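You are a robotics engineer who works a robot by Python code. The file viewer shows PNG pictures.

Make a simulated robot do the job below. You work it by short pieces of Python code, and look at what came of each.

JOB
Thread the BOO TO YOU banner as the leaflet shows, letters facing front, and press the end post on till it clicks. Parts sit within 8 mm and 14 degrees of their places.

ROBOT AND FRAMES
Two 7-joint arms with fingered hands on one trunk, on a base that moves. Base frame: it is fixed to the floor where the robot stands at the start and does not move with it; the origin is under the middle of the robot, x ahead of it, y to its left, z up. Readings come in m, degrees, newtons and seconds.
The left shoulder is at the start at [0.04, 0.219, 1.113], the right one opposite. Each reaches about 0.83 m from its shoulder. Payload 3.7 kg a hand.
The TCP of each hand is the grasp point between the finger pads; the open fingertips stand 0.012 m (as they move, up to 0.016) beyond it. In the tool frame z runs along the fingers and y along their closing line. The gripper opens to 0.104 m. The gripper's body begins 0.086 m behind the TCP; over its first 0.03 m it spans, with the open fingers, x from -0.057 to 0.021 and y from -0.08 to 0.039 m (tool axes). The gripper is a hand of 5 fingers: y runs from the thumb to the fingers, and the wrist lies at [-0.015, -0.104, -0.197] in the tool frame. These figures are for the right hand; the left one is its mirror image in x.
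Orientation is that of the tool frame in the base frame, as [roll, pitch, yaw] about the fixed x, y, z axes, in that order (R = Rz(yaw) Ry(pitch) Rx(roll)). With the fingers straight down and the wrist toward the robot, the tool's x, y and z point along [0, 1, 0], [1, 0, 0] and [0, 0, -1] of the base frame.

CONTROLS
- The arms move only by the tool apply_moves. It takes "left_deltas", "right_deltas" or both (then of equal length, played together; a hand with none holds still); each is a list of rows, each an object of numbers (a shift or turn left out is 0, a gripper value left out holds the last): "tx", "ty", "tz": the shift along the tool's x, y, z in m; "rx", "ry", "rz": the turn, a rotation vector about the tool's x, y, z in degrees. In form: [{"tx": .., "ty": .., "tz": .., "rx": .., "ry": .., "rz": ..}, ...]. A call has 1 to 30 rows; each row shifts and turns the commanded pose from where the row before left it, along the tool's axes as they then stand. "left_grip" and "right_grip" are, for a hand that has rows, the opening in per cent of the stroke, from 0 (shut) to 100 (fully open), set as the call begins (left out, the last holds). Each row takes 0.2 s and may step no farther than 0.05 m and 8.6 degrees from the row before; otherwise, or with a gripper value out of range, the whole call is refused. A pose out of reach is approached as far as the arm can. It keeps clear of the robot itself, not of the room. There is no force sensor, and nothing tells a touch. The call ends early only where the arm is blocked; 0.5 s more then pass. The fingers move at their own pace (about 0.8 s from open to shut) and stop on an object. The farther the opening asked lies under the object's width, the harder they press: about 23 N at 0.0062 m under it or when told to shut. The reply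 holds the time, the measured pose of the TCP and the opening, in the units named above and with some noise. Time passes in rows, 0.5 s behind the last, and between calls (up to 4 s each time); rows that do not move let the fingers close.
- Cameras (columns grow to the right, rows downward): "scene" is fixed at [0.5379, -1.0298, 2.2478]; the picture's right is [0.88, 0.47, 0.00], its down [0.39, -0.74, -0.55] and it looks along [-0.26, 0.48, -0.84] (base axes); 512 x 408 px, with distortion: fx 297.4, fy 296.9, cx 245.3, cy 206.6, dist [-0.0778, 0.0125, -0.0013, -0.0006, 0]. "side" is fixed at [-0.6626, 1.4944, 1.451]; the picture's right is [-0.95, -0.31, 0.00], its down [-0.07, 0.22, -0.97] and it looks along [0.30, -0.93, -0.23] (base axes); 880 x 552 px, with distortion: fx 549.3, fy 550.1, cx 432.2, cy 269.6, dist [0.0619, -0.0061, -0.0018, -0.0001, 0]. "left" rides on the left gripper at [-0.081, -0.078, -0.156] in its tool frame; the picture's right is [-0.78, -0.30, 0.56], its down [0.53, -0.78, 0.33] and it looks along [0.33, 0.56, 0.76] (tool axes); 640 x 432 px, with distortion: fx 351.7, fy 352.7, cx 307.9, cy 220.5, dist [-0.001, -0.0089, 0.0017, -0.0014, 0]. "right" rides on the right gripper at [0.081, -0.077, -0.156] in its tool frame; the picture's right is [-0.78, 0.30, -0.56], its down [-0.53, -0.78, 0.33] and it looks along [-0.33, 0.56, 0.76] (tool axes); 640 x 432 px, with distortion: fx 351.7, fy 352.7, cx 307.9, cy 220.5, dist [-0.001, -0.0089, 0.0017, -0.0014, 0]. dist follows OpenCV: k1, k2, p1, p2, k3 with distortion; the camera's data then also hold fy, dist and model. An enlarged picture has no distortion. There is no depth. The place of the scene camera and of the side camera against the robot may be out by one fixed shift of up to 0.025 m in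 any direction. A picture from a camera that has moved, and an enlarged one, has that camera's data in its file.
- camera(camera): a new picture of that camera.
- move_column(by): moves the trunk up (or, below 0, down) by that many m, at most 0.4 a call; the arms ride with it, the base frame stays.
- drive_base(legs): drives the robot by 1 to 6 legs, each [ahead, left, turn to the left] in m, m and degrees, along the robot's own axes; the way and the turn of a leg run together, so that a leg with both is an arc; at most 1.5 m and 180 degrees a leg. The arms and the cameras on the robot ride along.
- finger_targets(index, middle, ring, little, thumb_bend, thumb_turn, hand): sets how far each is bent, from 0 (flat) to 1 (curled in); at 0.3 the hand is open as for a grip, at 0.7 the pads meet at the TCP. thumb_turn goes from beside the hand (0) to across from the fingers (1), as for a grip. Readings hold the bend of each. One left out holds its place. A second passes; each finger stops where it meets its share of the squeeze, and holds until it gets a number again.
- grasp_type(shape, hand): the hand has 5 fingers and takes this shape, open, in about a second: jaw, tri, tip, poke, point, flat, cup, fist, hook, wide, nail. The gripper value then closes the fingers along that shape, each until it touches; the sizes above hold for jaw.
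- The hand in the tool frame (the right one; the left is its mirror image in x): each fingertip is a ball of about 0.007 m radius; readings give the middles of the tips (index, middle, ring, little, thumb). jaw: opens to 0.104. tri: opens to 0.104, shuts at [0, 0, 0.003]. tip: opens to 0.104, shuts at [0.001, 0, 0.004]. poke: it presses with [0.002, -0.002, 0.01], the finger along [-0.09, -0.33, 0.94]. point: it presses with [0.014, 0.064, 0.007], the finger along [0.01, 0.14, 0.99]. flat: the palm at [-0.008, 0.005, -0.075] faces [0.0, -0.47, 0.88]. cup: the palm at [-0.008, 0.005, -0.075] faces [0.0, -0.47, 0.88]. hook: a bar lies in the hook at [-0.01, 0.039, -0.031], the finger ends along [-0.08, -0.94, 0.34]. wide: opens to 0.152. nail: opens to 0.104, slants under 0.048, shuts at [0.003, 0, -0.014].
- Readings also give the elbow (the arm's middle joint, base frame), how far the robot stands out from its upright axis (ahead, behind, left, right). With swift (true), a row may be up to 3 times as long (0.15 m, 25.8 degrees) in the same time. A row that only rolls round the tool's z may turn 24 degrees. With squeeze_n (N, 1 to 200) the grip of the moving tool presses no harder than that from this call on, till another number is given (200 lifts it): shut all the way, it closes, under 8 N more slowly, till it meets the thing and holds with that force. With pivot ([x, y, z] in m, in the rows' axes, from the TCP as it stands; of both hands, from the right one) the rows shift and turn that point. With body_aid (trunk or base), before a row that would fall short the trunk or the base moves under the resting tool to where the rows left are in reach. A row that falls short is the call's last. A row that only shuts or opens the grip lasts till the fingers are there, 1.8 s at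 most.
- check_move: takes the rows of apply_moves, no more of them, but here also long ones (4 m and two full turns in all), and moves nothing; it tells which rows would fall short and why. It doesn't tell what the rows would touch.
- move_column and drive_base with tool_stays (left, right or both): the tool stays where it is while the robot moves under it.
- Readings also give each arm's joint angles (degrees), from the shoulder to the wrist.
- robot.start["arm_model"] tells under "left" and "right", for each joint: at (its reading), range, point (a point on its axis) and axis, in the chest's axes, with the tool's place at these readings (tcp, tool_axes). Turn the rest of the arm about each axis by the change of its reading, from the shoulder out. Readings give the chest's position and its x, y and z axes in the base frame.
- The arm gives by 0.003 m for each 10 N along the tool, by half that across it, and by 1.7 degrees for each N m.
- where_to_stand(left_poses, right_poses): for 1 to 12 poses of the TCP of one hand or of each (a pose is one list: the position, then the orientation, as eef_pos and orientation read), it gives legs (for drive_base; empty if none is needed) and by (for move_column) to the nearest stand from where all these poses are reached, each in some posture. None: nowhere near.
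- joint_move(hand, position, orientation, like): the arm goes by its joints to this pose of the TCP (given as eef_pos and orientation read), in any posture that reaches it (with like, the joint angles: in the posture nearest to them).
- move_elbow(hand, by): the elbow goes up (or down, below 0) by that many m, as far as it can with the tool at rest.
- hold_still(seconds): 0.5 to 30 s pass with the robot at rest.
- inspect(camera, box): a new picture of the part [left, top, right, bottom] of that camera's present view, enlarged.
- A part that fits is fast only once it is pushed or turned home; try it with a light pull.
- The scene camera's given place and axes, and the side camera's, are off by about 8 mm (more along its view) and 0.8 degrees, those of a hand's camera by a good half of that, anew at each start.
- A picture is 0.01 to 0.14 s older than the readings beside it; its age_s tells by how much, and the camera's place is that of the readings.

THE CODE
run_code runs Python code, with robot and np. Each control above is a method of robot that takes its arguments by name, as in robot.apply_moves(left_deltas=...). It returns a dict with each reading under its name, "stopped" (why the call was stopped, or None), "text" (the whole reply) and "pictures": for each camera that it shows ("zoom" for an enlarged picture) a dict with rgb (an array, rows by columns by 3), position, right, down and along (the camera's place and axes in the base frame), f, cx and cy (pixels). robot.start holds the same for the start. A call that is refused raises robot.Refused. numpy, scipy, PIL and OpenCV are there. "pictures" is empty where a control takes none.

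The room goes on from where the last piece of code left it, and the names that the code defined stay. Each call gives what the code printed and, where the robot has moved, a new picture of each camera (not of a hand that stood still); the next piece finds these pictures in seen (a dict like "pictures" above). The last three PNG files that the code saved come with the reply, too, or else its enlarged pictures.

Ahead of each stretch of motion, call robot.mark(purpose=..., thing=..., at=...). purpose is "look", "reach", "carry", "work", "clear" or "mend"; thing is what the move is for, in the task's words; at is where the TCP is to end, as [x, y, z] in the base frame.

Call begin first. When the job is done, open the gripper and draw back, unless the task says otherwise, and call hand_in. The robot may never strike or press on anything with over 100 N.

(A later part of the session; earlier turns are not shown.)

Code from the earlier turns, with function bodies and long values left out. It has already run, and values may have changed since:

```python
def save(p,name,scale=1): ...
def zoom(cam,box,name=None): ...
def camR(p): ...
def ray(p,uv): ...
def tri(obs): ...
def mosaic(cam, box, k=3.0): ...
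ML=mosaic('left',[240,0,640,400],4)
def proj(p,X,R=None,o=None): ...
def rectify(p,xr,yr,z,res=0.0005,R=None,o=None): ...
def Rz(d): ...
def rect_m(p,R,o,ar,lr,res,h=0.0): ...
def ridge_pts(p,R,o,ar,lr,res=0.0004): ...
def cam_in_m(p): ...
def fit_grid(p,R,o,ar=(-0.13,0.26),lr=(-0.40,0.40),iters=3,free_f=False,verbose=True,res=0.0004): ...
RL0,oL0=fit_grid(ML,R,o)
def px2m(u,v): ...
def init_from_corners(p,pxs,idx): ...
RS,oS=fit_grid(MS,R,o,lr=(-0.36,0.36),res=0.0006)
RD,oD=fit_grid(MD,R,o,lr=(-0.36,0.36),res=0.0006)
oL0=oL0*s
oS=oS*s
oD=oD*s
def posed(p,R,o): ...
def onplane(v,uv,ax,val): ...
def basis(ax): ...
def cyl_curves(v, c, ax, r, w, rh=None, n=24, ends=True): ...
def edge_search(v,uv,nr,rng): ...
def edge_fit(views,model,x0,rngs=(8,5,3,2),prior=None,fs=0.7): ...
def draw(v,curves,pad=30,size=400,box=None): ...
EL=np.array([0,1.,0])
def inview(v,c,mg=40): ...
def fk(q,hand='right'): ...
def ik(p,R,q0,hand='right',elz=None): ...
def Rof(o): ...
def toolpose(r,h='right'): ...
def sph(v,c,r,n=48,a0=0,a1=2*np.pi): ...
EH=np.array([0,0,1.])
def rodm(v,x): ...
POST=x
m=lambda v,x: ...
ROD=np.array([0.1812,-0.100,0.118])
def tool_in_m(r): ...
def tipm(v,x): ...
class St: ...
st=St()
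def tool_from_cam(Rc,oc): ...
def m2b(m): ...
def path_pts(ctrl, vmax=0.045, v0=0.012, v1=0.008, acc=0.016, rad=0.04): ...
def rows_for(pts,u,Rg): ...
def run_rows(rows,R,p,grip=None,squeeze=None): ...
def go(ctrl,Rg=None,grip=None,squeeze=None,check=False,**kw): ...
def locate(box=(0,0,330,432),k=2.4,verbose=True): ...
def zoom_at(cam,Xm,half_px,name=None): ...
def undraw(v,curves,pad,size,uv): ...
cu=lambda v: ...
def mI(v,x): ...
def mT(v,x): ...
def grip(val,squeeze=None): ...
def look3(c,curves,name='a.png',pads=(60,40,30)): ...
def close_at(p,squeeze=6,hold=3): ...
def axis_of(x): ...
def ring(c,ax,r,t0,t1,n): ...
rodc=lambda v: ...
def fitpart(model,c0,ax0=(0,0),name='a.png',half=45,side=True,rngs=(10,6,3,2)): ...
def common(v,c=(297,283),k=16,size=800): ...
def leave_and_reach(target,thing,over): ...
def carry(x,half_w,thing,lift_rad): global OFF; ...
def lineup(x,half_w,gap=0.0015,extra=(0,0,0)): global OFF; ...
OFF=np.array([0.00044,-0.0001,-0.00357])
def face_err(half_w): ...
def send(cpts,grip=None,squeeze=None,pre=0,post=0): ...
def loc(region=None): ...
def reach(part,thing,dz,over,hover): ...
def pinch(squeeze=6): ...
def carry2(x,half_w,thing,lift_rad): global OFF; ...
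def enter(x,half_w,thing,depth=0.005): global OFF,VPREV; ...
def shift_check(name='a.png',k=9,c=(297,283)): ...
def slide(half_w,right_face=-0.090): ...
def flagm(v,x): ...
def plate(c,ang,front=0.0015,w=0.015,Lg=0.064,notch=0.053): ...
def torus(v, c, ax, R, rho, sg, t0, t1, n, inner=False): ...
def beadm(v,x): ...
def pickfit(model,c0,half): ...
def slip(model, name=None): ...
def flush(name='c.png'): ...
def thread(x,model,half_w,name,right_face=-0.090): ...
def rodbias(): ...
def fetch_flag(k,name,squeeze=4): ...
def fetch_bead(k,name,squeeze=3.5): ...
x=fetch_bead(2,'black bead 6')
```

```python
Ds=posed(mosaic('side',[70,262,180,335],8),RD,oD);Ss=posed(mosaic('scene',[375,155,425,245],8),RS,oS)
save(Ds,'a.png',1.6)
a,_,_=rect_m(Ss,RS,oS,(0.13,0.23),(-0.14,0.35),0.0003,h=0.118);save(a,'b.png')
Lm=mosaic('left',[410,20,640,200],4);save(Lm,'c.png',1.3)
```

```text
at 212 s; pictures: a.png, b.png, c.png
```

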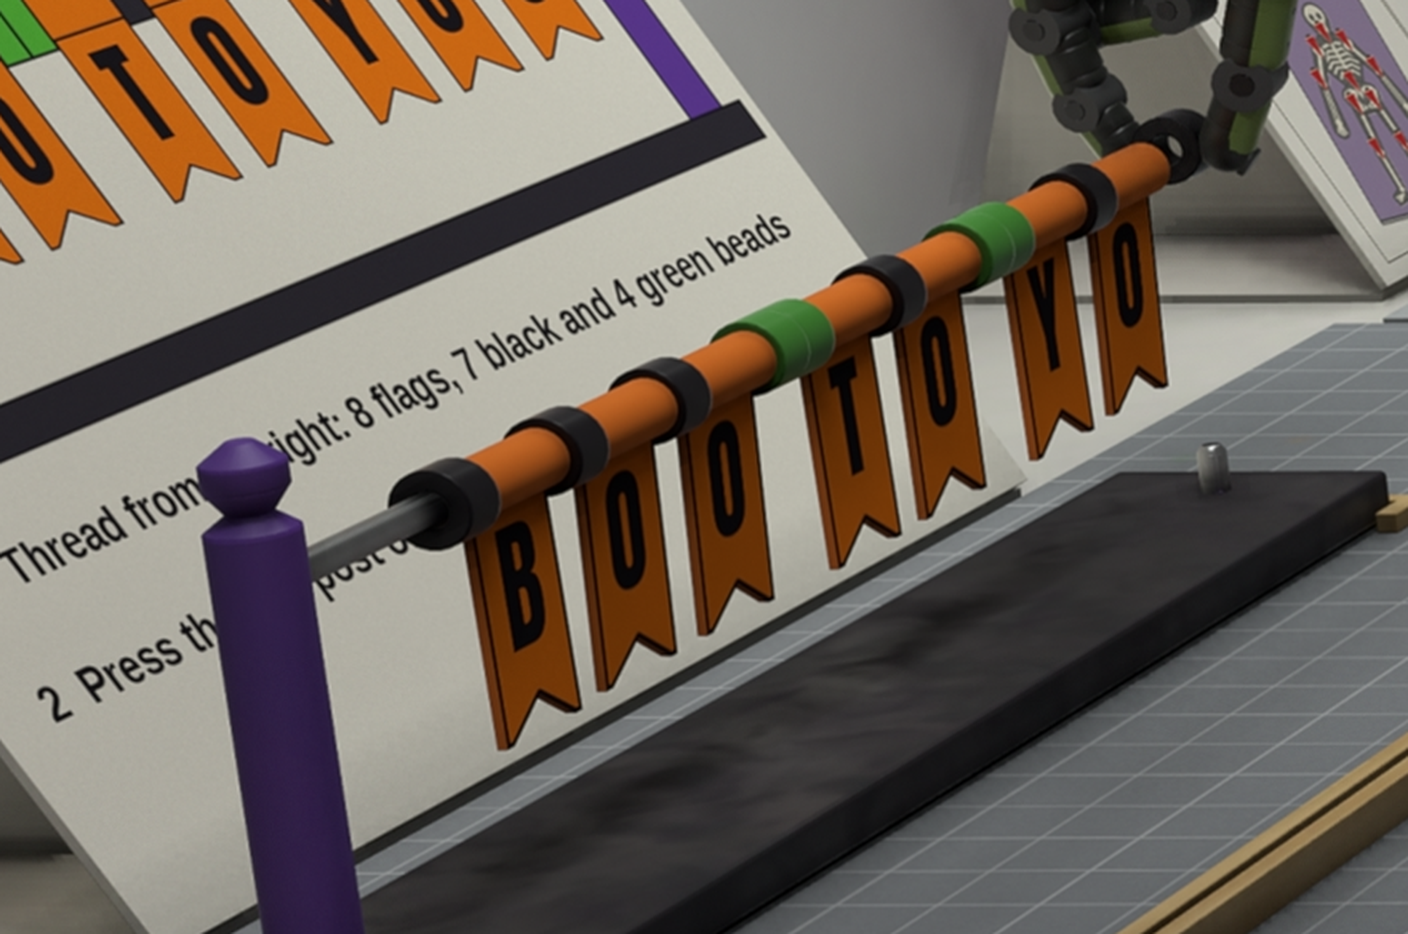

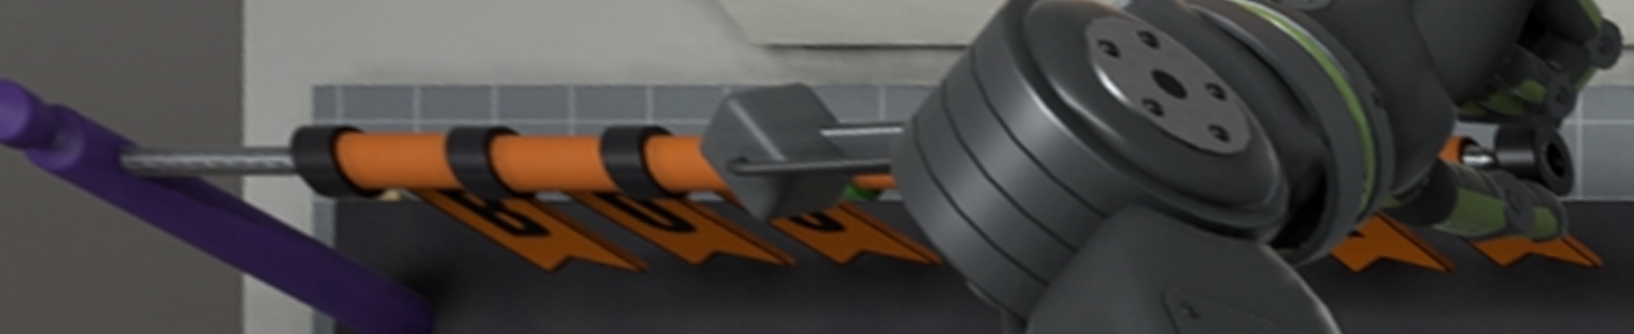

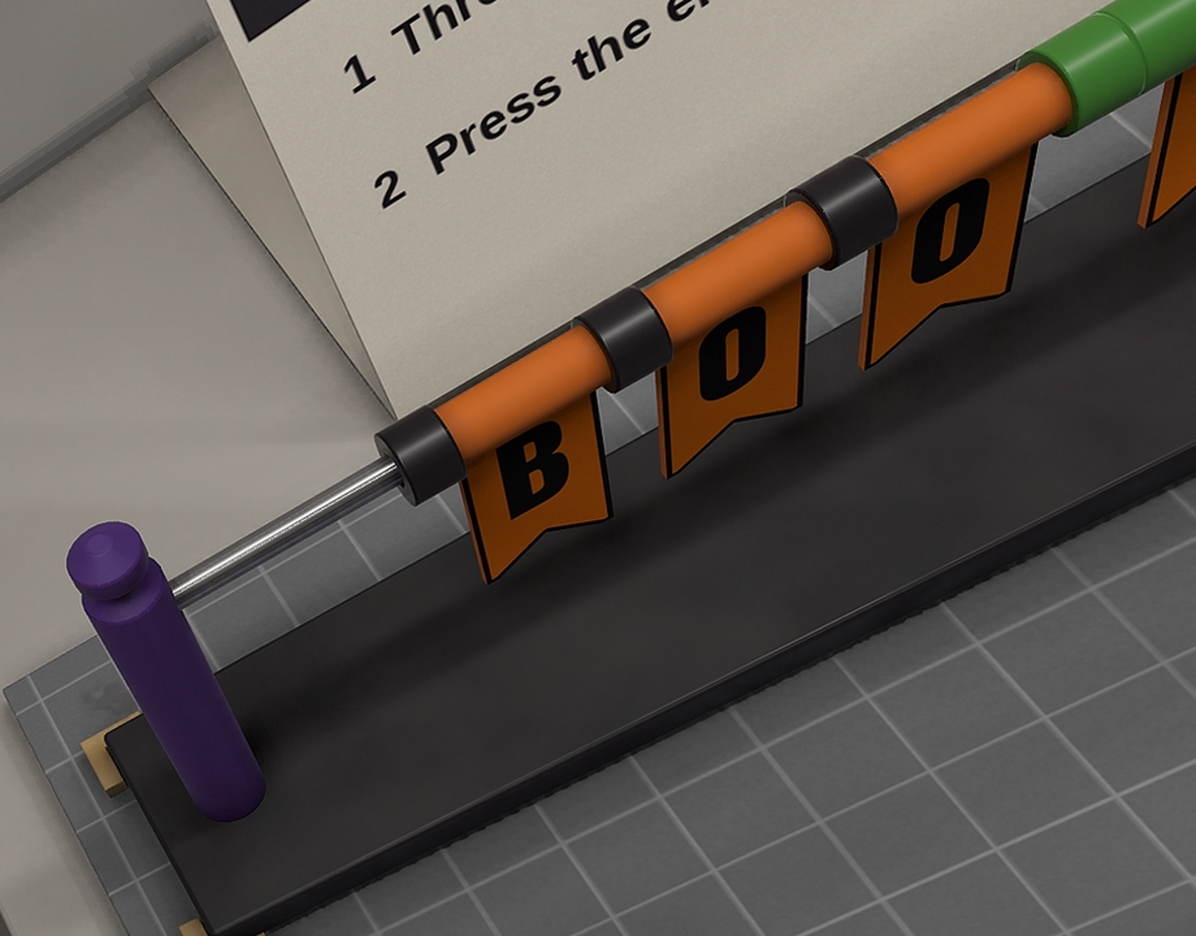

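```python
Rn0,on0=cam_in_m(ML);dRl=Rn0.T@RL0;dpl=Rn0.T@(oL0-on0)
Lg=mosaic('left',[380,0,640,400],3)
Rn,on=cam_in_m(Lg);RL1,oL1=fit_grid(Lg,Rn@dRl,on+Rn@dpl,lr=(0.1,0.36))
VL1=posed(Lm,RL1,oL1)
m=lambda v,x:cyl_curves(v,x[:3],EL,0.01,0.012)
out=[]
for l in(0.2475,0.2015,0.1555):
    x_,e=edge_fit([VL1],m,[0.1812,l,0.1173],rngs=(12,8,4,2),prior=lambda x:(x[[0,2]]-[0.1812,0.1173])/0.00005);print(x_*1000,e);out+=m(VL1,x_)
save(draw(VL1,out+cyl_curves(VL1,np.array([0.1812,0.32,0.07]),EH,0.01,0.11,ends=False),size=900),'a.png')
```

```text
grid n 2280 med 0.027 mm inl 0.99
[181.0418 248.6935 117.2916] 0.36262985915831486
[180.9118 202.761  117.2952] 0.4202581730333237
[180.959  156.857  117.2951] 0.2811684400522
at 212 s; pictures: a.png
```

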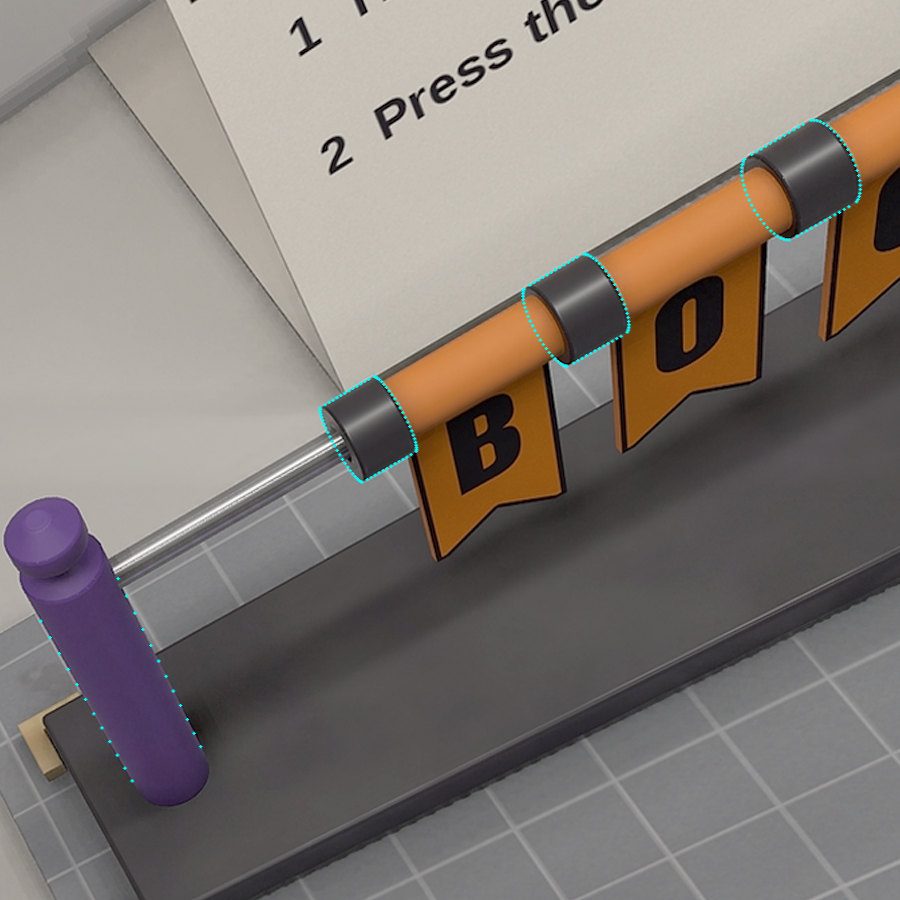

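```python
def slide(half_w,right_face=-0.090,squeeze=6):
    b=0.5*(st.p-st.c)+0.5*rodbias()
    t=np.array([ROD[0],right_face+half_w,ROD[2]])-OFF-b
    L=t[1]-st.c[1];us=(0.07,0.17,0.3,0.45,0.6,0.75,0.89,1) if L>0.025 else (0.17,0.39,0.62,0.83,1)
    send([[t[0],st.c[1]+L*u,t[2]] for u in us],squeeze=squeeze);loc('rod')
thread(x,beadm,0.006,'black bead 6')
```

```text
correction [ 0.04  5.6  -0.42]
5 rows t=213.8 stopped None w 0.0139 q [  99   40 -105   66 -102   53 -142] elb 1.2171
  tcp [ 178.8 -101.3  122.5] bias [-0.3   0.74  1.  ] ori [ 0.07  0.02 -0.01]
  slip -0.1 mm (edge 175)
5 rows t=215.2 stopped None w 0.0131 q [  99   38 -105   66 -103   53 -140] elb 1.2193
  tcp [178.9 -83.6 122.5] bias [-0.4   1.11  0.59] ori [0.04 0.01 0.01]
  slip 0.1 mm (edge 110)
at 215 s; pictures: scene, right, side, c.png
```

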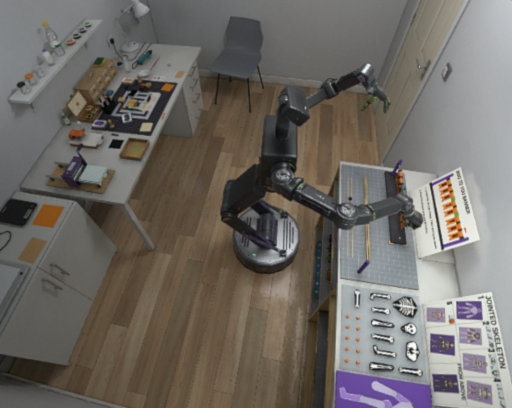

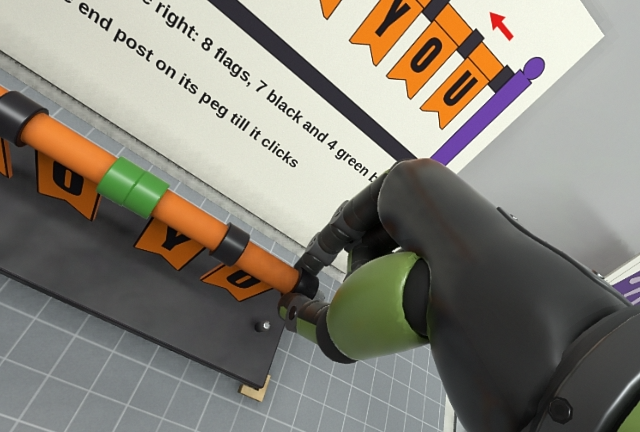

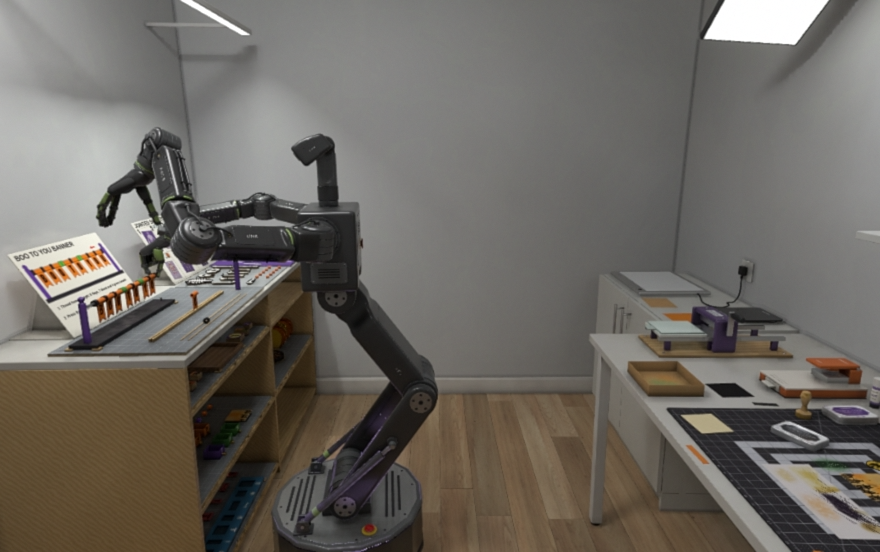

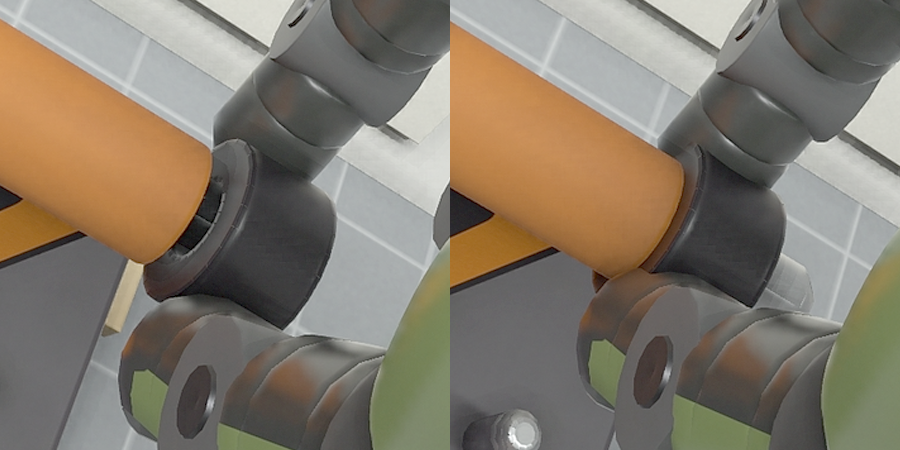

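```python
x=fetch_flag(4,'flag U',squeeze=5)
```

```text
12 rows t=218.9 stopped None w 0.0337 q [ 100   50 -112  111 -127   62 -100] elb 1.2167
  tcp [ 19.4 -25.1  68.2] bias [-0.47  1.55  0.6 ] ori [ 0.08  0.02 -0.  ]
4 rows t=220.2 stopped None w 0.0106 q [ 100   50 -112  111 -127   62 -101] elb 1.2145
  tcp [ 20.7 -25.1  67.5] bias [-0.26  1.5   0.27] ori [ 0.07  0.   -0.01]
  picked [-1.07  0.08  0.  ] res 0.13 in hand [-0.6   0.15 -3.31] tilt [-0.4 -0.2]
11 rows t=222.9 stopped None w 0.0073 q [  99   42 -106   64 -100   52 -146] elb 1.2179
  tcp [ 181.2 -123.6  121.5] bias [-0.47  0.38  1.09] ori [ 0.1   0.07 -0.03]
part [ 180.53 -123.66  117.26] res 0.18 in hand [-0.66 -0.09 -4.23] tilt [-0.99 -0.61] off rod a,h [-0.67 -0.74]
at 223 s; pictures: scene, right, side, a.png
```

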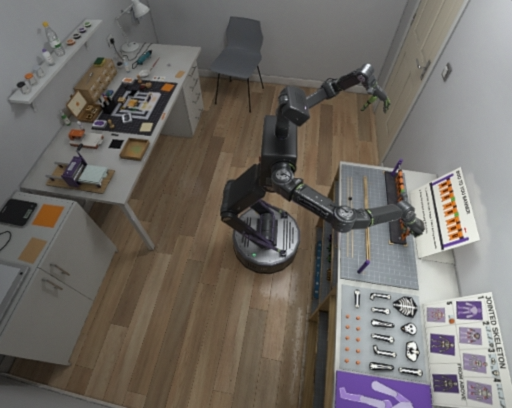

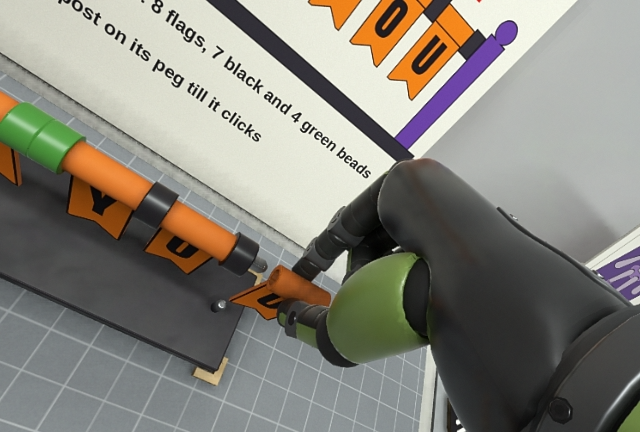

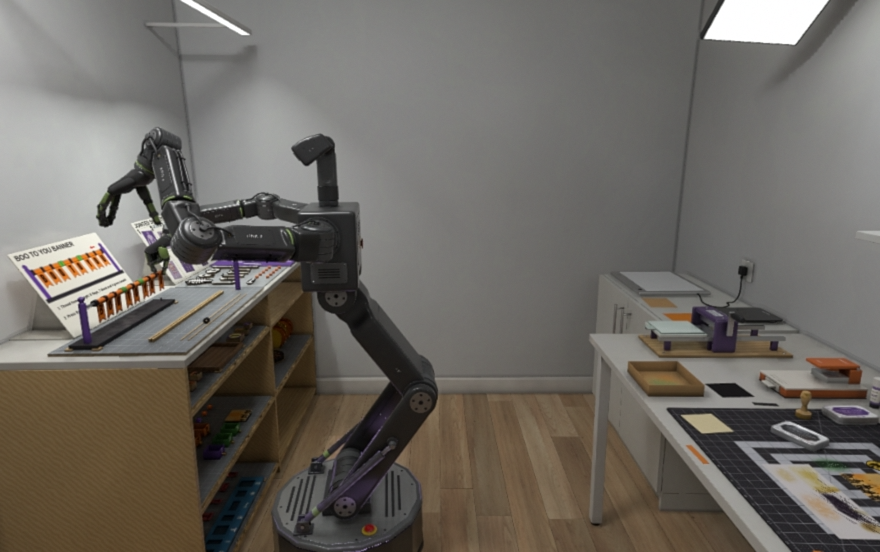

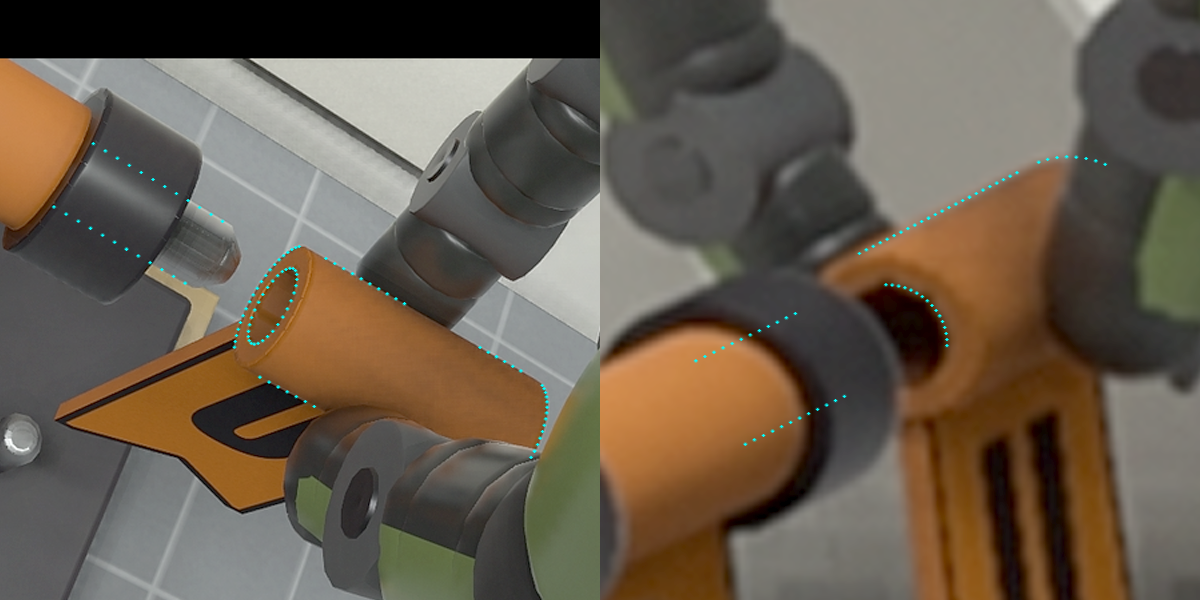

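```python
def slide(half_w,right_face=-0.090,squeeze=None):
    b=0.5*(st.p-st.c)+0.5*rodbias()
    t=np.array([ROD[0],right_face+half_w,ROD[2]])-OFF-b
    L=t[1]-st.c[1];us=(0.06,0.15,0.27,0.40,0.53,0.66,0.79,0.91,1) if L>0.025 else (0.2,0.48,0.77,1)
    send([[t[0],st.c[1]+L*u,t[2]] for u in us],squeeze=squeeze);loc('rod')
thread(x,flagm,0.017,'flag U',right_face=-0.0865)
def first_bead(l):
    p=posed(zoom('left',[410,70,530,150]),RL1,oL1)
    x_,e=edge_fit([p],m,[0.1812,l,0.1173],rngs=(16,10,5,2),prior=lambda x:(x[[0,2]]-[0.1812,0.1173])/0.00005)
    print('gap at left post %.1f mm'%((0.310-x_[1]-0.006)*1000),e);save(draw(p,m(p,x_),pad=120,size=500),'b.png')
m=lambda v,x:cyl_curves(v,x[:3],EL,0.01,0.012)
first_bead(0.2995)
```

```text
correction [0.72 6.43 0.93]
5 rows t=224.3 stopped None w 0.0073 q [  99   40 -106   64 -100   52 -144] elb 1.2199
  tcp [ 182.3 -111.2  121.6] bias [-0.08  0.31  0.3 ] ori [ 0.06  0.04 -0.  ]
  slip -0.3 mm (edge 110)
9 rows t=226.5 stopped None w 0.0062 q [  99   36 -106   65 -102   53 -138] elb 1.2198
  tcp [182.5 -69.5 122.4] bias [0.56 0.57 0.77] ori [ 0.02 -0.   -0.03]
  slip -0.9 mm (edge 53)
gap at left post 6.2 mm 0.4072910266850497
at 227 s; pictures: scene, right, side, c.png, b.png
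```

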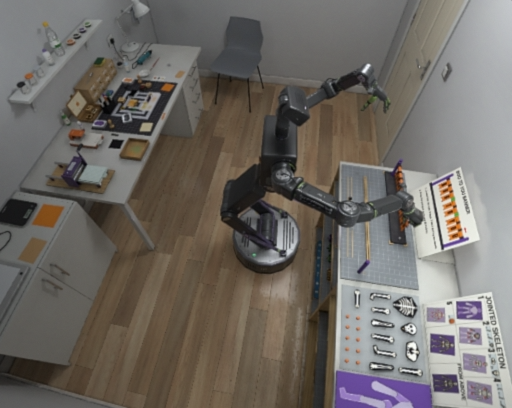

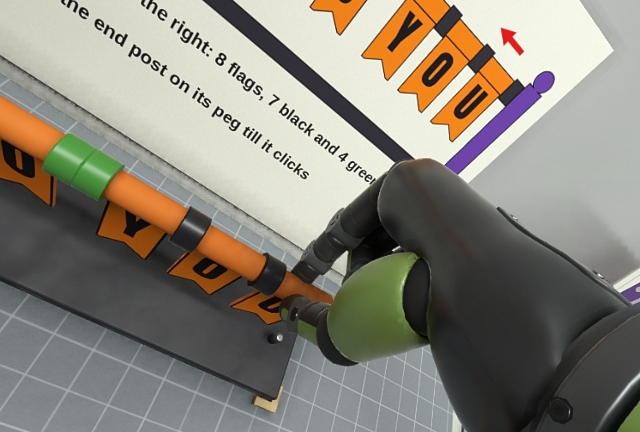

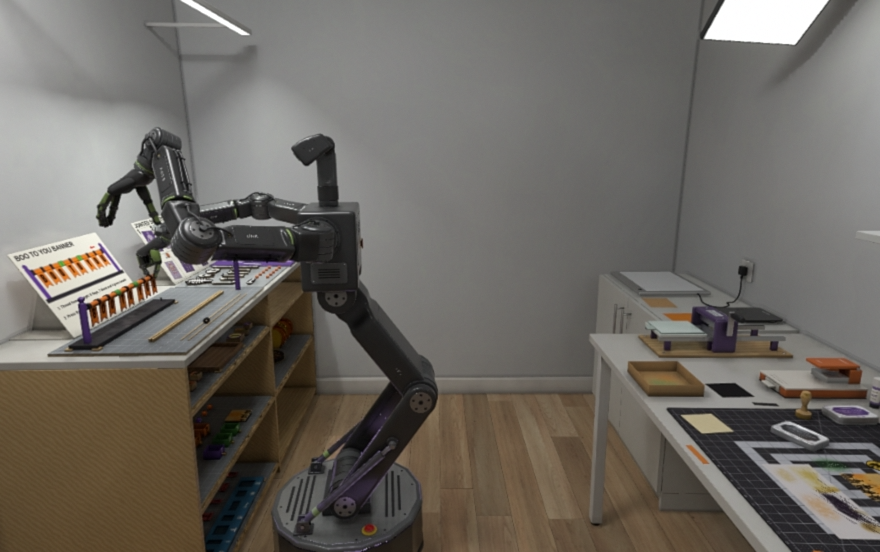

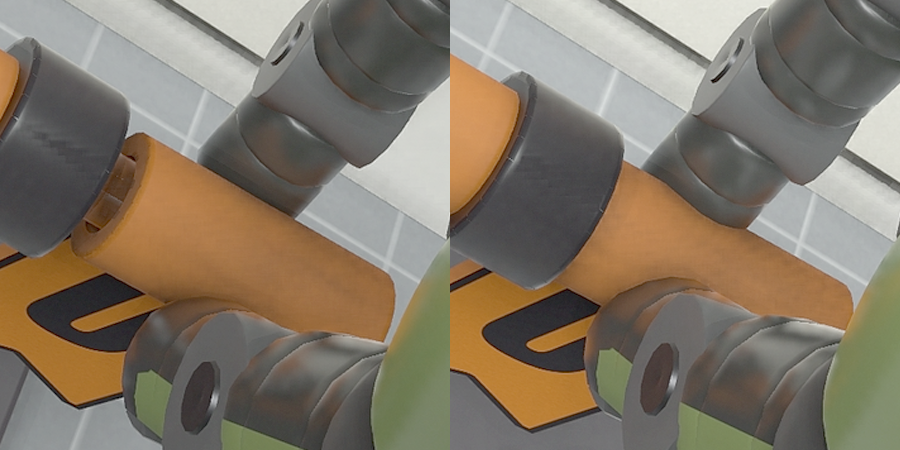

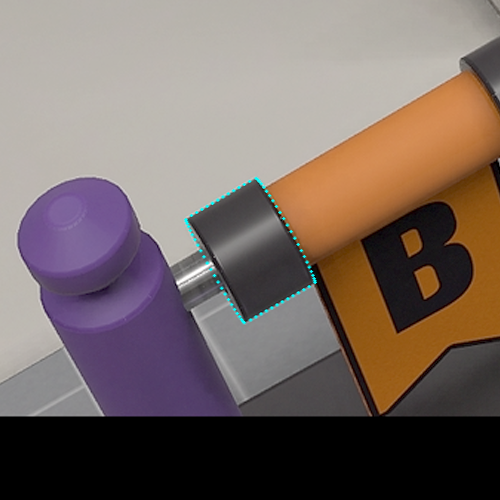

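```python
x=fetch_bead(3,'black bead 7',squeeze=4)
```

```text
16 rows t=231.5 stopped None w 0.0358 q [  96   27 -116  119 -136   76  -70] elb 1.1991
  tcp [-68.5 107.8  16.2] bias [0.5  3.39 1.22] ori [ 0.03 -0.02 -0.02]
4 rows t=232.8 stopped None w 0.0152 q [  95   27 -116  119 -136   76  -70] elb 1.197
  tcp [-68.  106.   14.1] bias [1.52 2.93 1.18] ori [ 0.03 -0.05 -0.02]
  picked [0.15 0.06 0.  ] res 0.36 in hand [-0.71 -0.03 -4.66] tilt [ 0.8 -0.7]
16 rows t=236.3 stopped None w 0.014 q [ 100   40 -109   64  -98   51 -144] elb 1.2205
  tcp [ 181.7 -112.8  122. ] bias [-0.25 -0.06  0.29] ori [0.06 0.09 0.04]
part [ 180.97 -112.66  116.97] res 0.23 in hand [-0.78  0.11 -5.03] tilt [ 0.3  -0.22] off rod a,h [-0.23 -1.03]
at 236 s; pictures: scene, right, side, a.png
```

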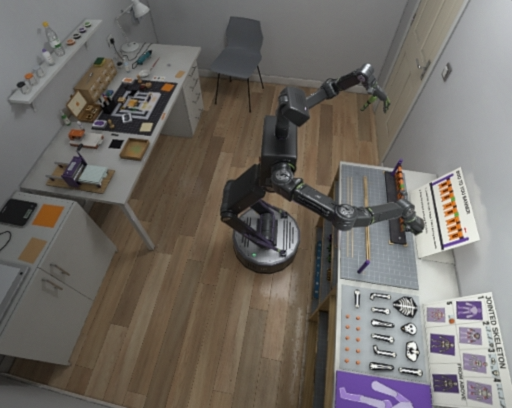

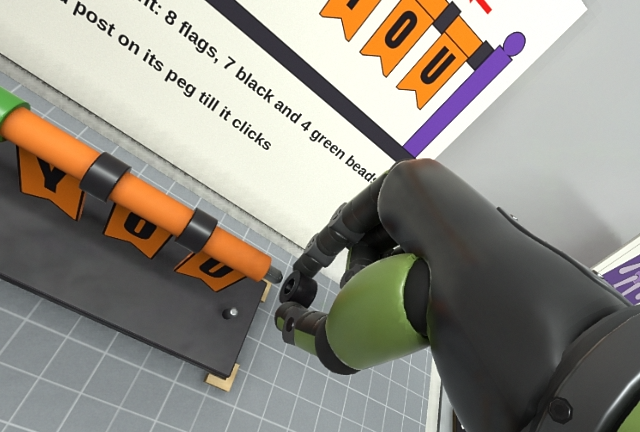

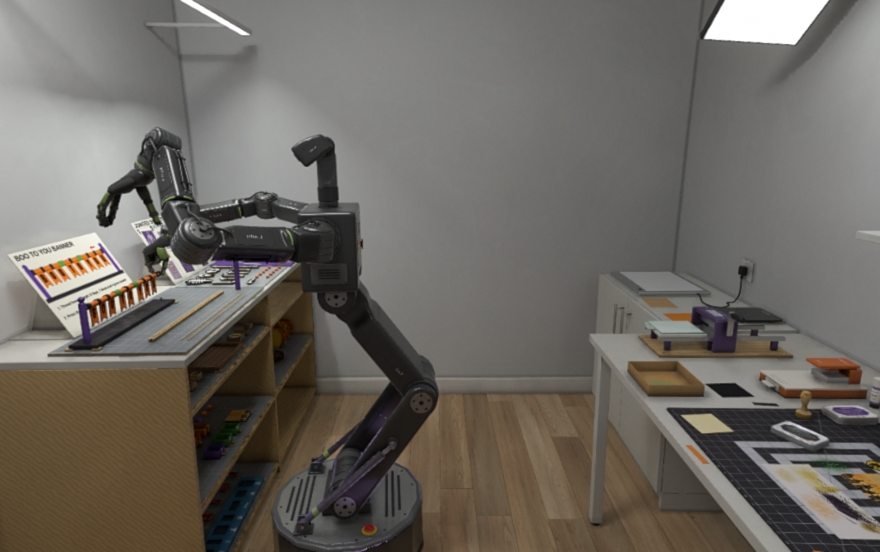

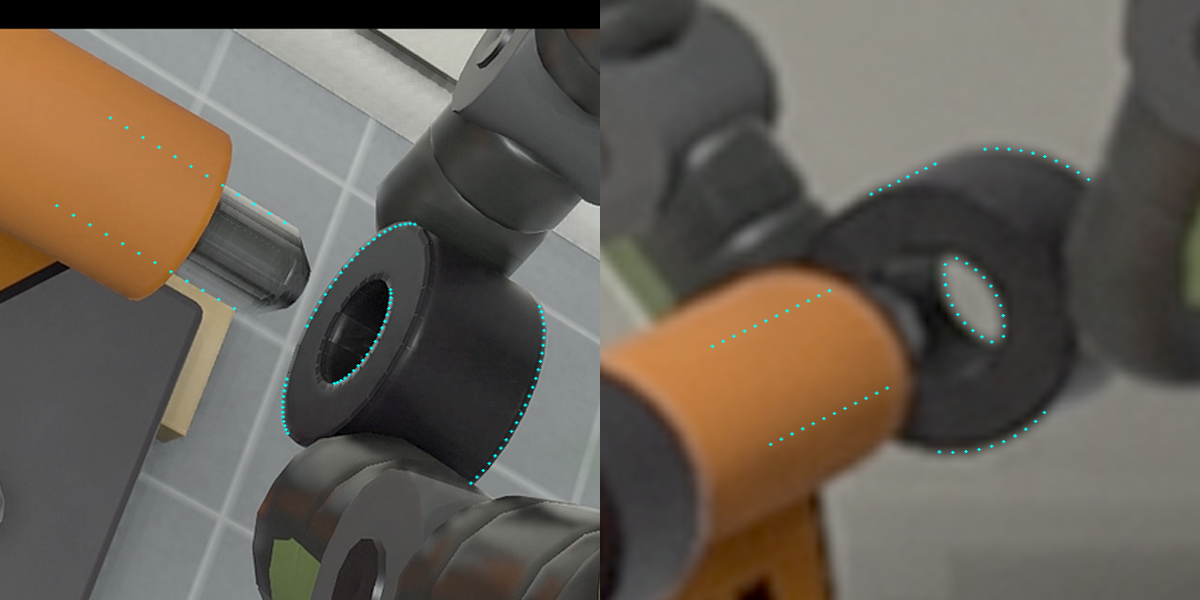

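```python
thread(x,beadm,0.006,'black bead 7',right_face=-0.0942)
first_bead(0.303)
```

```text
correction [0.17 6.41 0.87]
5 rows t=237.7 stopped None w 0.0139 q [ 100   39 -109   64  -99   51 -143] elb 1.2225
  tcp [ 183.  -101.1  122.5] bias [ 0.82  0.23 -0.07] ori [0.01 0.06 0.03]
  slip 0.5 mm (edge 169)
4 rows t=238.9 stopped None w 0.0125 q [ 101   38 -109   65 -100   52 -141] elb 1.2212
  tcp [182.2 -88.3 122.8] bias [0.6  0.31 0.01] ori [ 0.03  0.05 -0.01]
  slip -0.2 mm (edge 136)
gap at left post 0.1 mm 0.3861410818183227
at 239 s; pictures: scene, right, side, c.png, b.png
```

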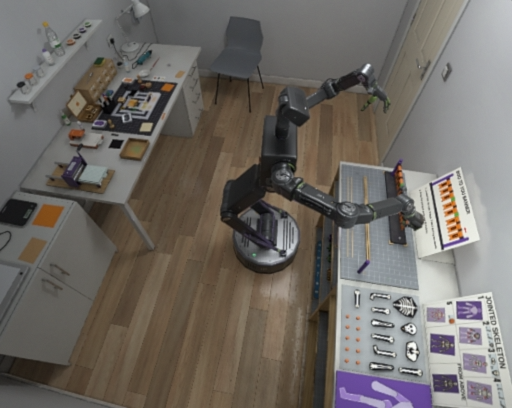

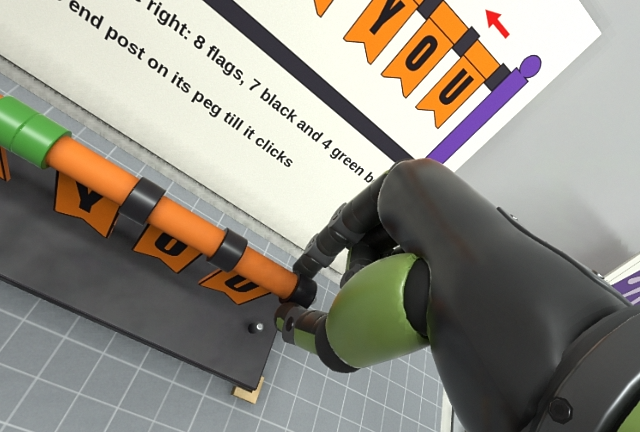

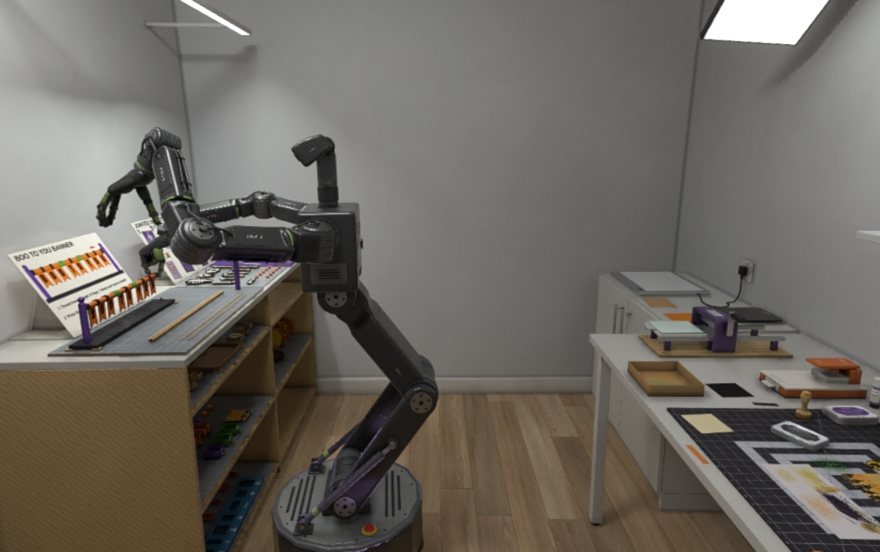

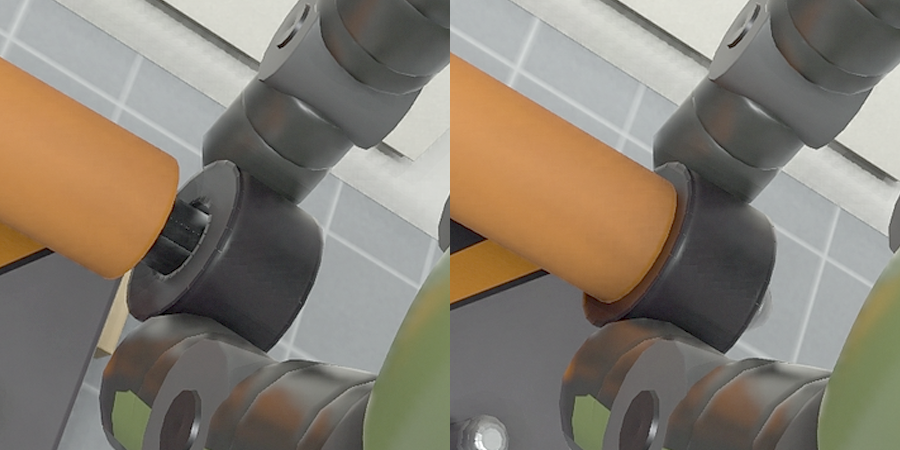

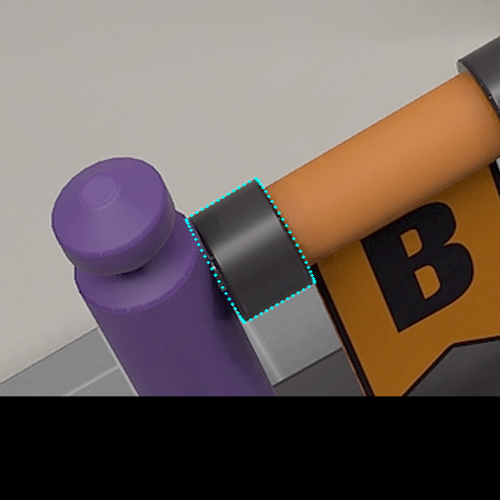

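```python
PB=np.array([POST[0],POST[1],0.0])
tgt=PB+[-0.0003,0.0015,0.100]
robot.mark(purpose='reach',thing='end post',at=m2b(tgt))
b=np.array([0.0003,0.0012,0.0008]);c0=st.c.copy();t=np.r_[tgt[:2],0.168]-b
d=t-c0
c=robot.check_move(right_deltas=[dict(tz=-0.04),dict(tx=float(d[1]),ty=float(d[0]),tz=float(0.04-d[2])),dict(tz=0.07)]);print(c['text'][:200])
assert 'every row is in reach' in c['text']
pts,u=path_pts([c0,np.r_[c0[:2],0.168],t],rad=[0.02],v0=0.012,v1=0.008,acc=0.013)
send(pts,grip=32,pre=2)
g=robot.grasp_type(shape='tri',hand='right');st.r=g;print(g['right_fingertips'])
V=loc()
def postm(v,x,lo=0.004,hi=0.112):
    # x: foot centre (3), lean/10 toward +a, +l
    ax=np.array([x[3]*10,x[4]*10,1]);ax/=np.linalg.norm(ax);lo,hi=v.get('span',(lo,hi))
    r={'right':0.00995,'side':0.0099,'scene':0.0099}[v['cam']]
    return cyl_curves(v,x[:3]+ax*(lo+hi)/2,ax,r,(hi-lo)/0.84,ends=False,n=60)
vr=zoom_at('right',PB+[0,0,0.08],90);vd=zoom_at('side',PB+[0,0,0.07],40);vs=zoom_at('scene',PB+[0,0,0.07],30)
x0=np.r_[PB,0,0]
save(np.hstack([draw(v,postm(v,x0),pad=50,size=600) for v in(vr,vd,vs)]),'a.png')
```

```text
every row is in reach
right fingertips at the last pose, as now bent (base frame): [[0.789, -0.314, 0.962], [0.777, -0.327, 1.021], [0.779, -0.344, 1.028], [0.781, -0.355, 1.034], [0.761, -0.324, 0.96
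13 rows t=243.3 stopped None w 0.0316 q [ 115   90 -105  100  -99   64 -163] elb 1.1861
[[0.0078, 0.0534, 0.0049], [-0.0086, 0.0556, 0.0045], [-0.0255, -0.0062, -0.0563], [-0.0359, -0.008, -0.0619], [0.0009, -0.0576, 0.0021]]
  tcp [ -24.8 -318.3  167.6] bias [-0.22  1.49  0.44] ori [ 0.11 -0.   -0.  ]
at 247 s; pictures: scene, right, side, a.png
```

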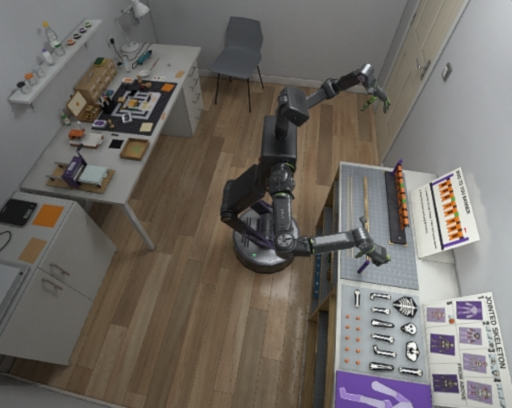

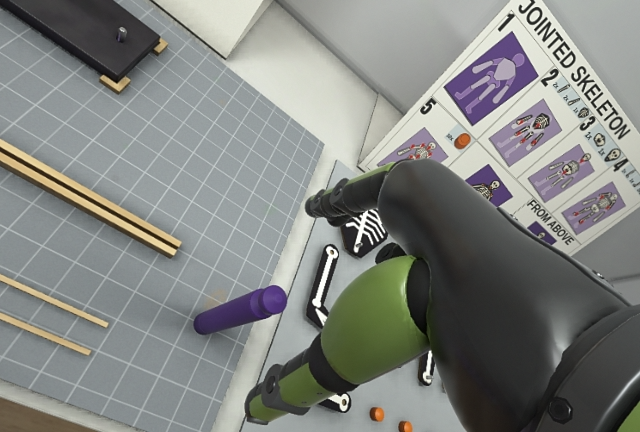

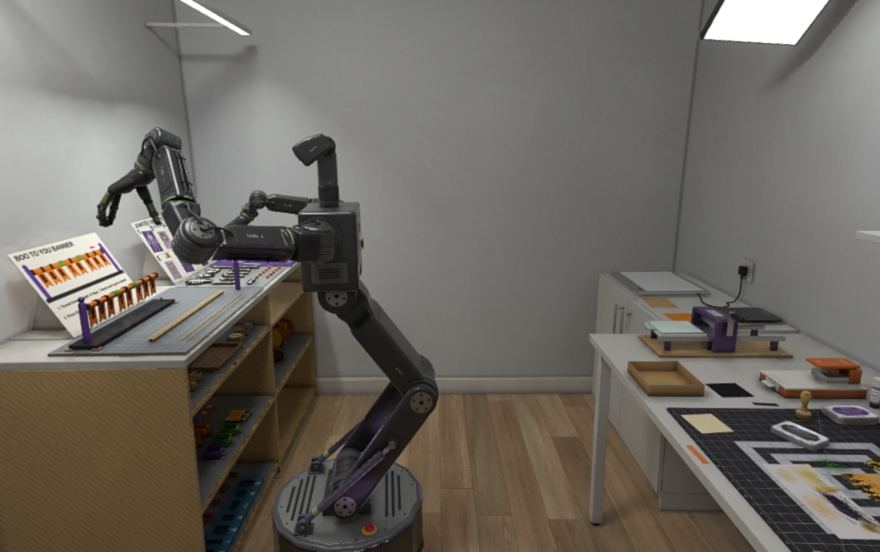

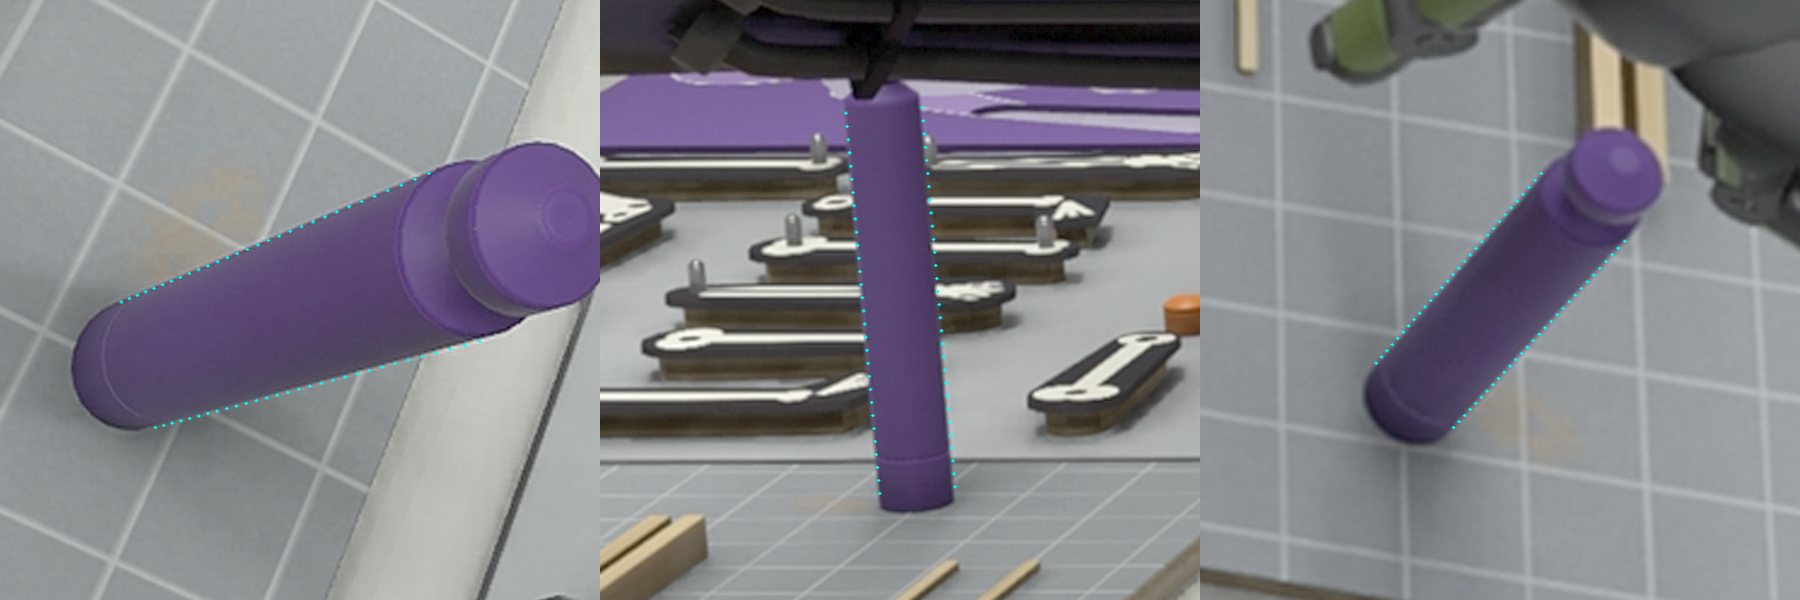

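```python
st.target=PB+[-0.001,0.0002,0.101]
b=st.p-st.c
pts,u=path_pts([st.c.copy(),st.target-b],v0=0.01,v1=0.006,acc=0.008)
send(pts,grip=36);V=loc();print(st.r['right_fingertips'])
def look_post(x0,name='a.png',fit=True,spans=None,hz=0.06):
    c=x0[:3]+[0,0,hz]
    vr=zoom_at('right',c+[0,0,0.02],85);vd=zoom_at('side',c,40);vs=zoom_at('scene',c,30)
    for v,s in zip((vr,vd,vs),spans or [(0.004,0.05),(0.004,0.08),(0.004,0.07)]): v['span']=s
    x=x0
    if fit:
        x,e=edge_fit([vr,vd,vs],postm,x0,rngs=(12,7,4,2),prior=lambda x:np.r_[(x[2]-x0[2])/0.00001,(x[3:]-x0[3:])/0.005])
        print('post foot',np.round(x[:3]*1000,2),'lean a,l',np.round(np.degrees(x[3:]*10),2),'res %.2f'%e)
    ims=[]
    for v in(vr,vd,vs):
        full=dict(v);full['span']=(0,0.137);al=proj(v,np.vstack(postm(full,x)));cc=(al.min(0)+al.max(0))/2;h=max(al.max(0)-al.min(0))/2+35
        ims.append(draw(v,postm(v,x),size=600,box=(*cc,h)))
    save(np.hstack(ims),name);st.views=[vr,vd,vs];return x
xp=look_post(np.r_[PB,0,0])
```

```text
5 rows t=250.6 stopped None w 0.0367 q [ 107   91 -110  101 -102   52 -160] elb 1.181
  tcp [ -26.1 -319.6  100.8] bias [-1.42  1.84  0.23] ori [ 0.11  0.02 -0.  ]
[[0.0086, 0.0245, 0.0043], [-0.009, 0.0254, 0.0044], [-0.025, -0.007, -0.0565], [-0.0359, -0.0078, -0.0627], [0.0004, -0.0262, 0.0028]]
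post foot [ -23.64 -320.18    0.  ] lean a,l [0.02 0.06] res 0.27
at 251 s; pictures: scene, right, side, a.png
```

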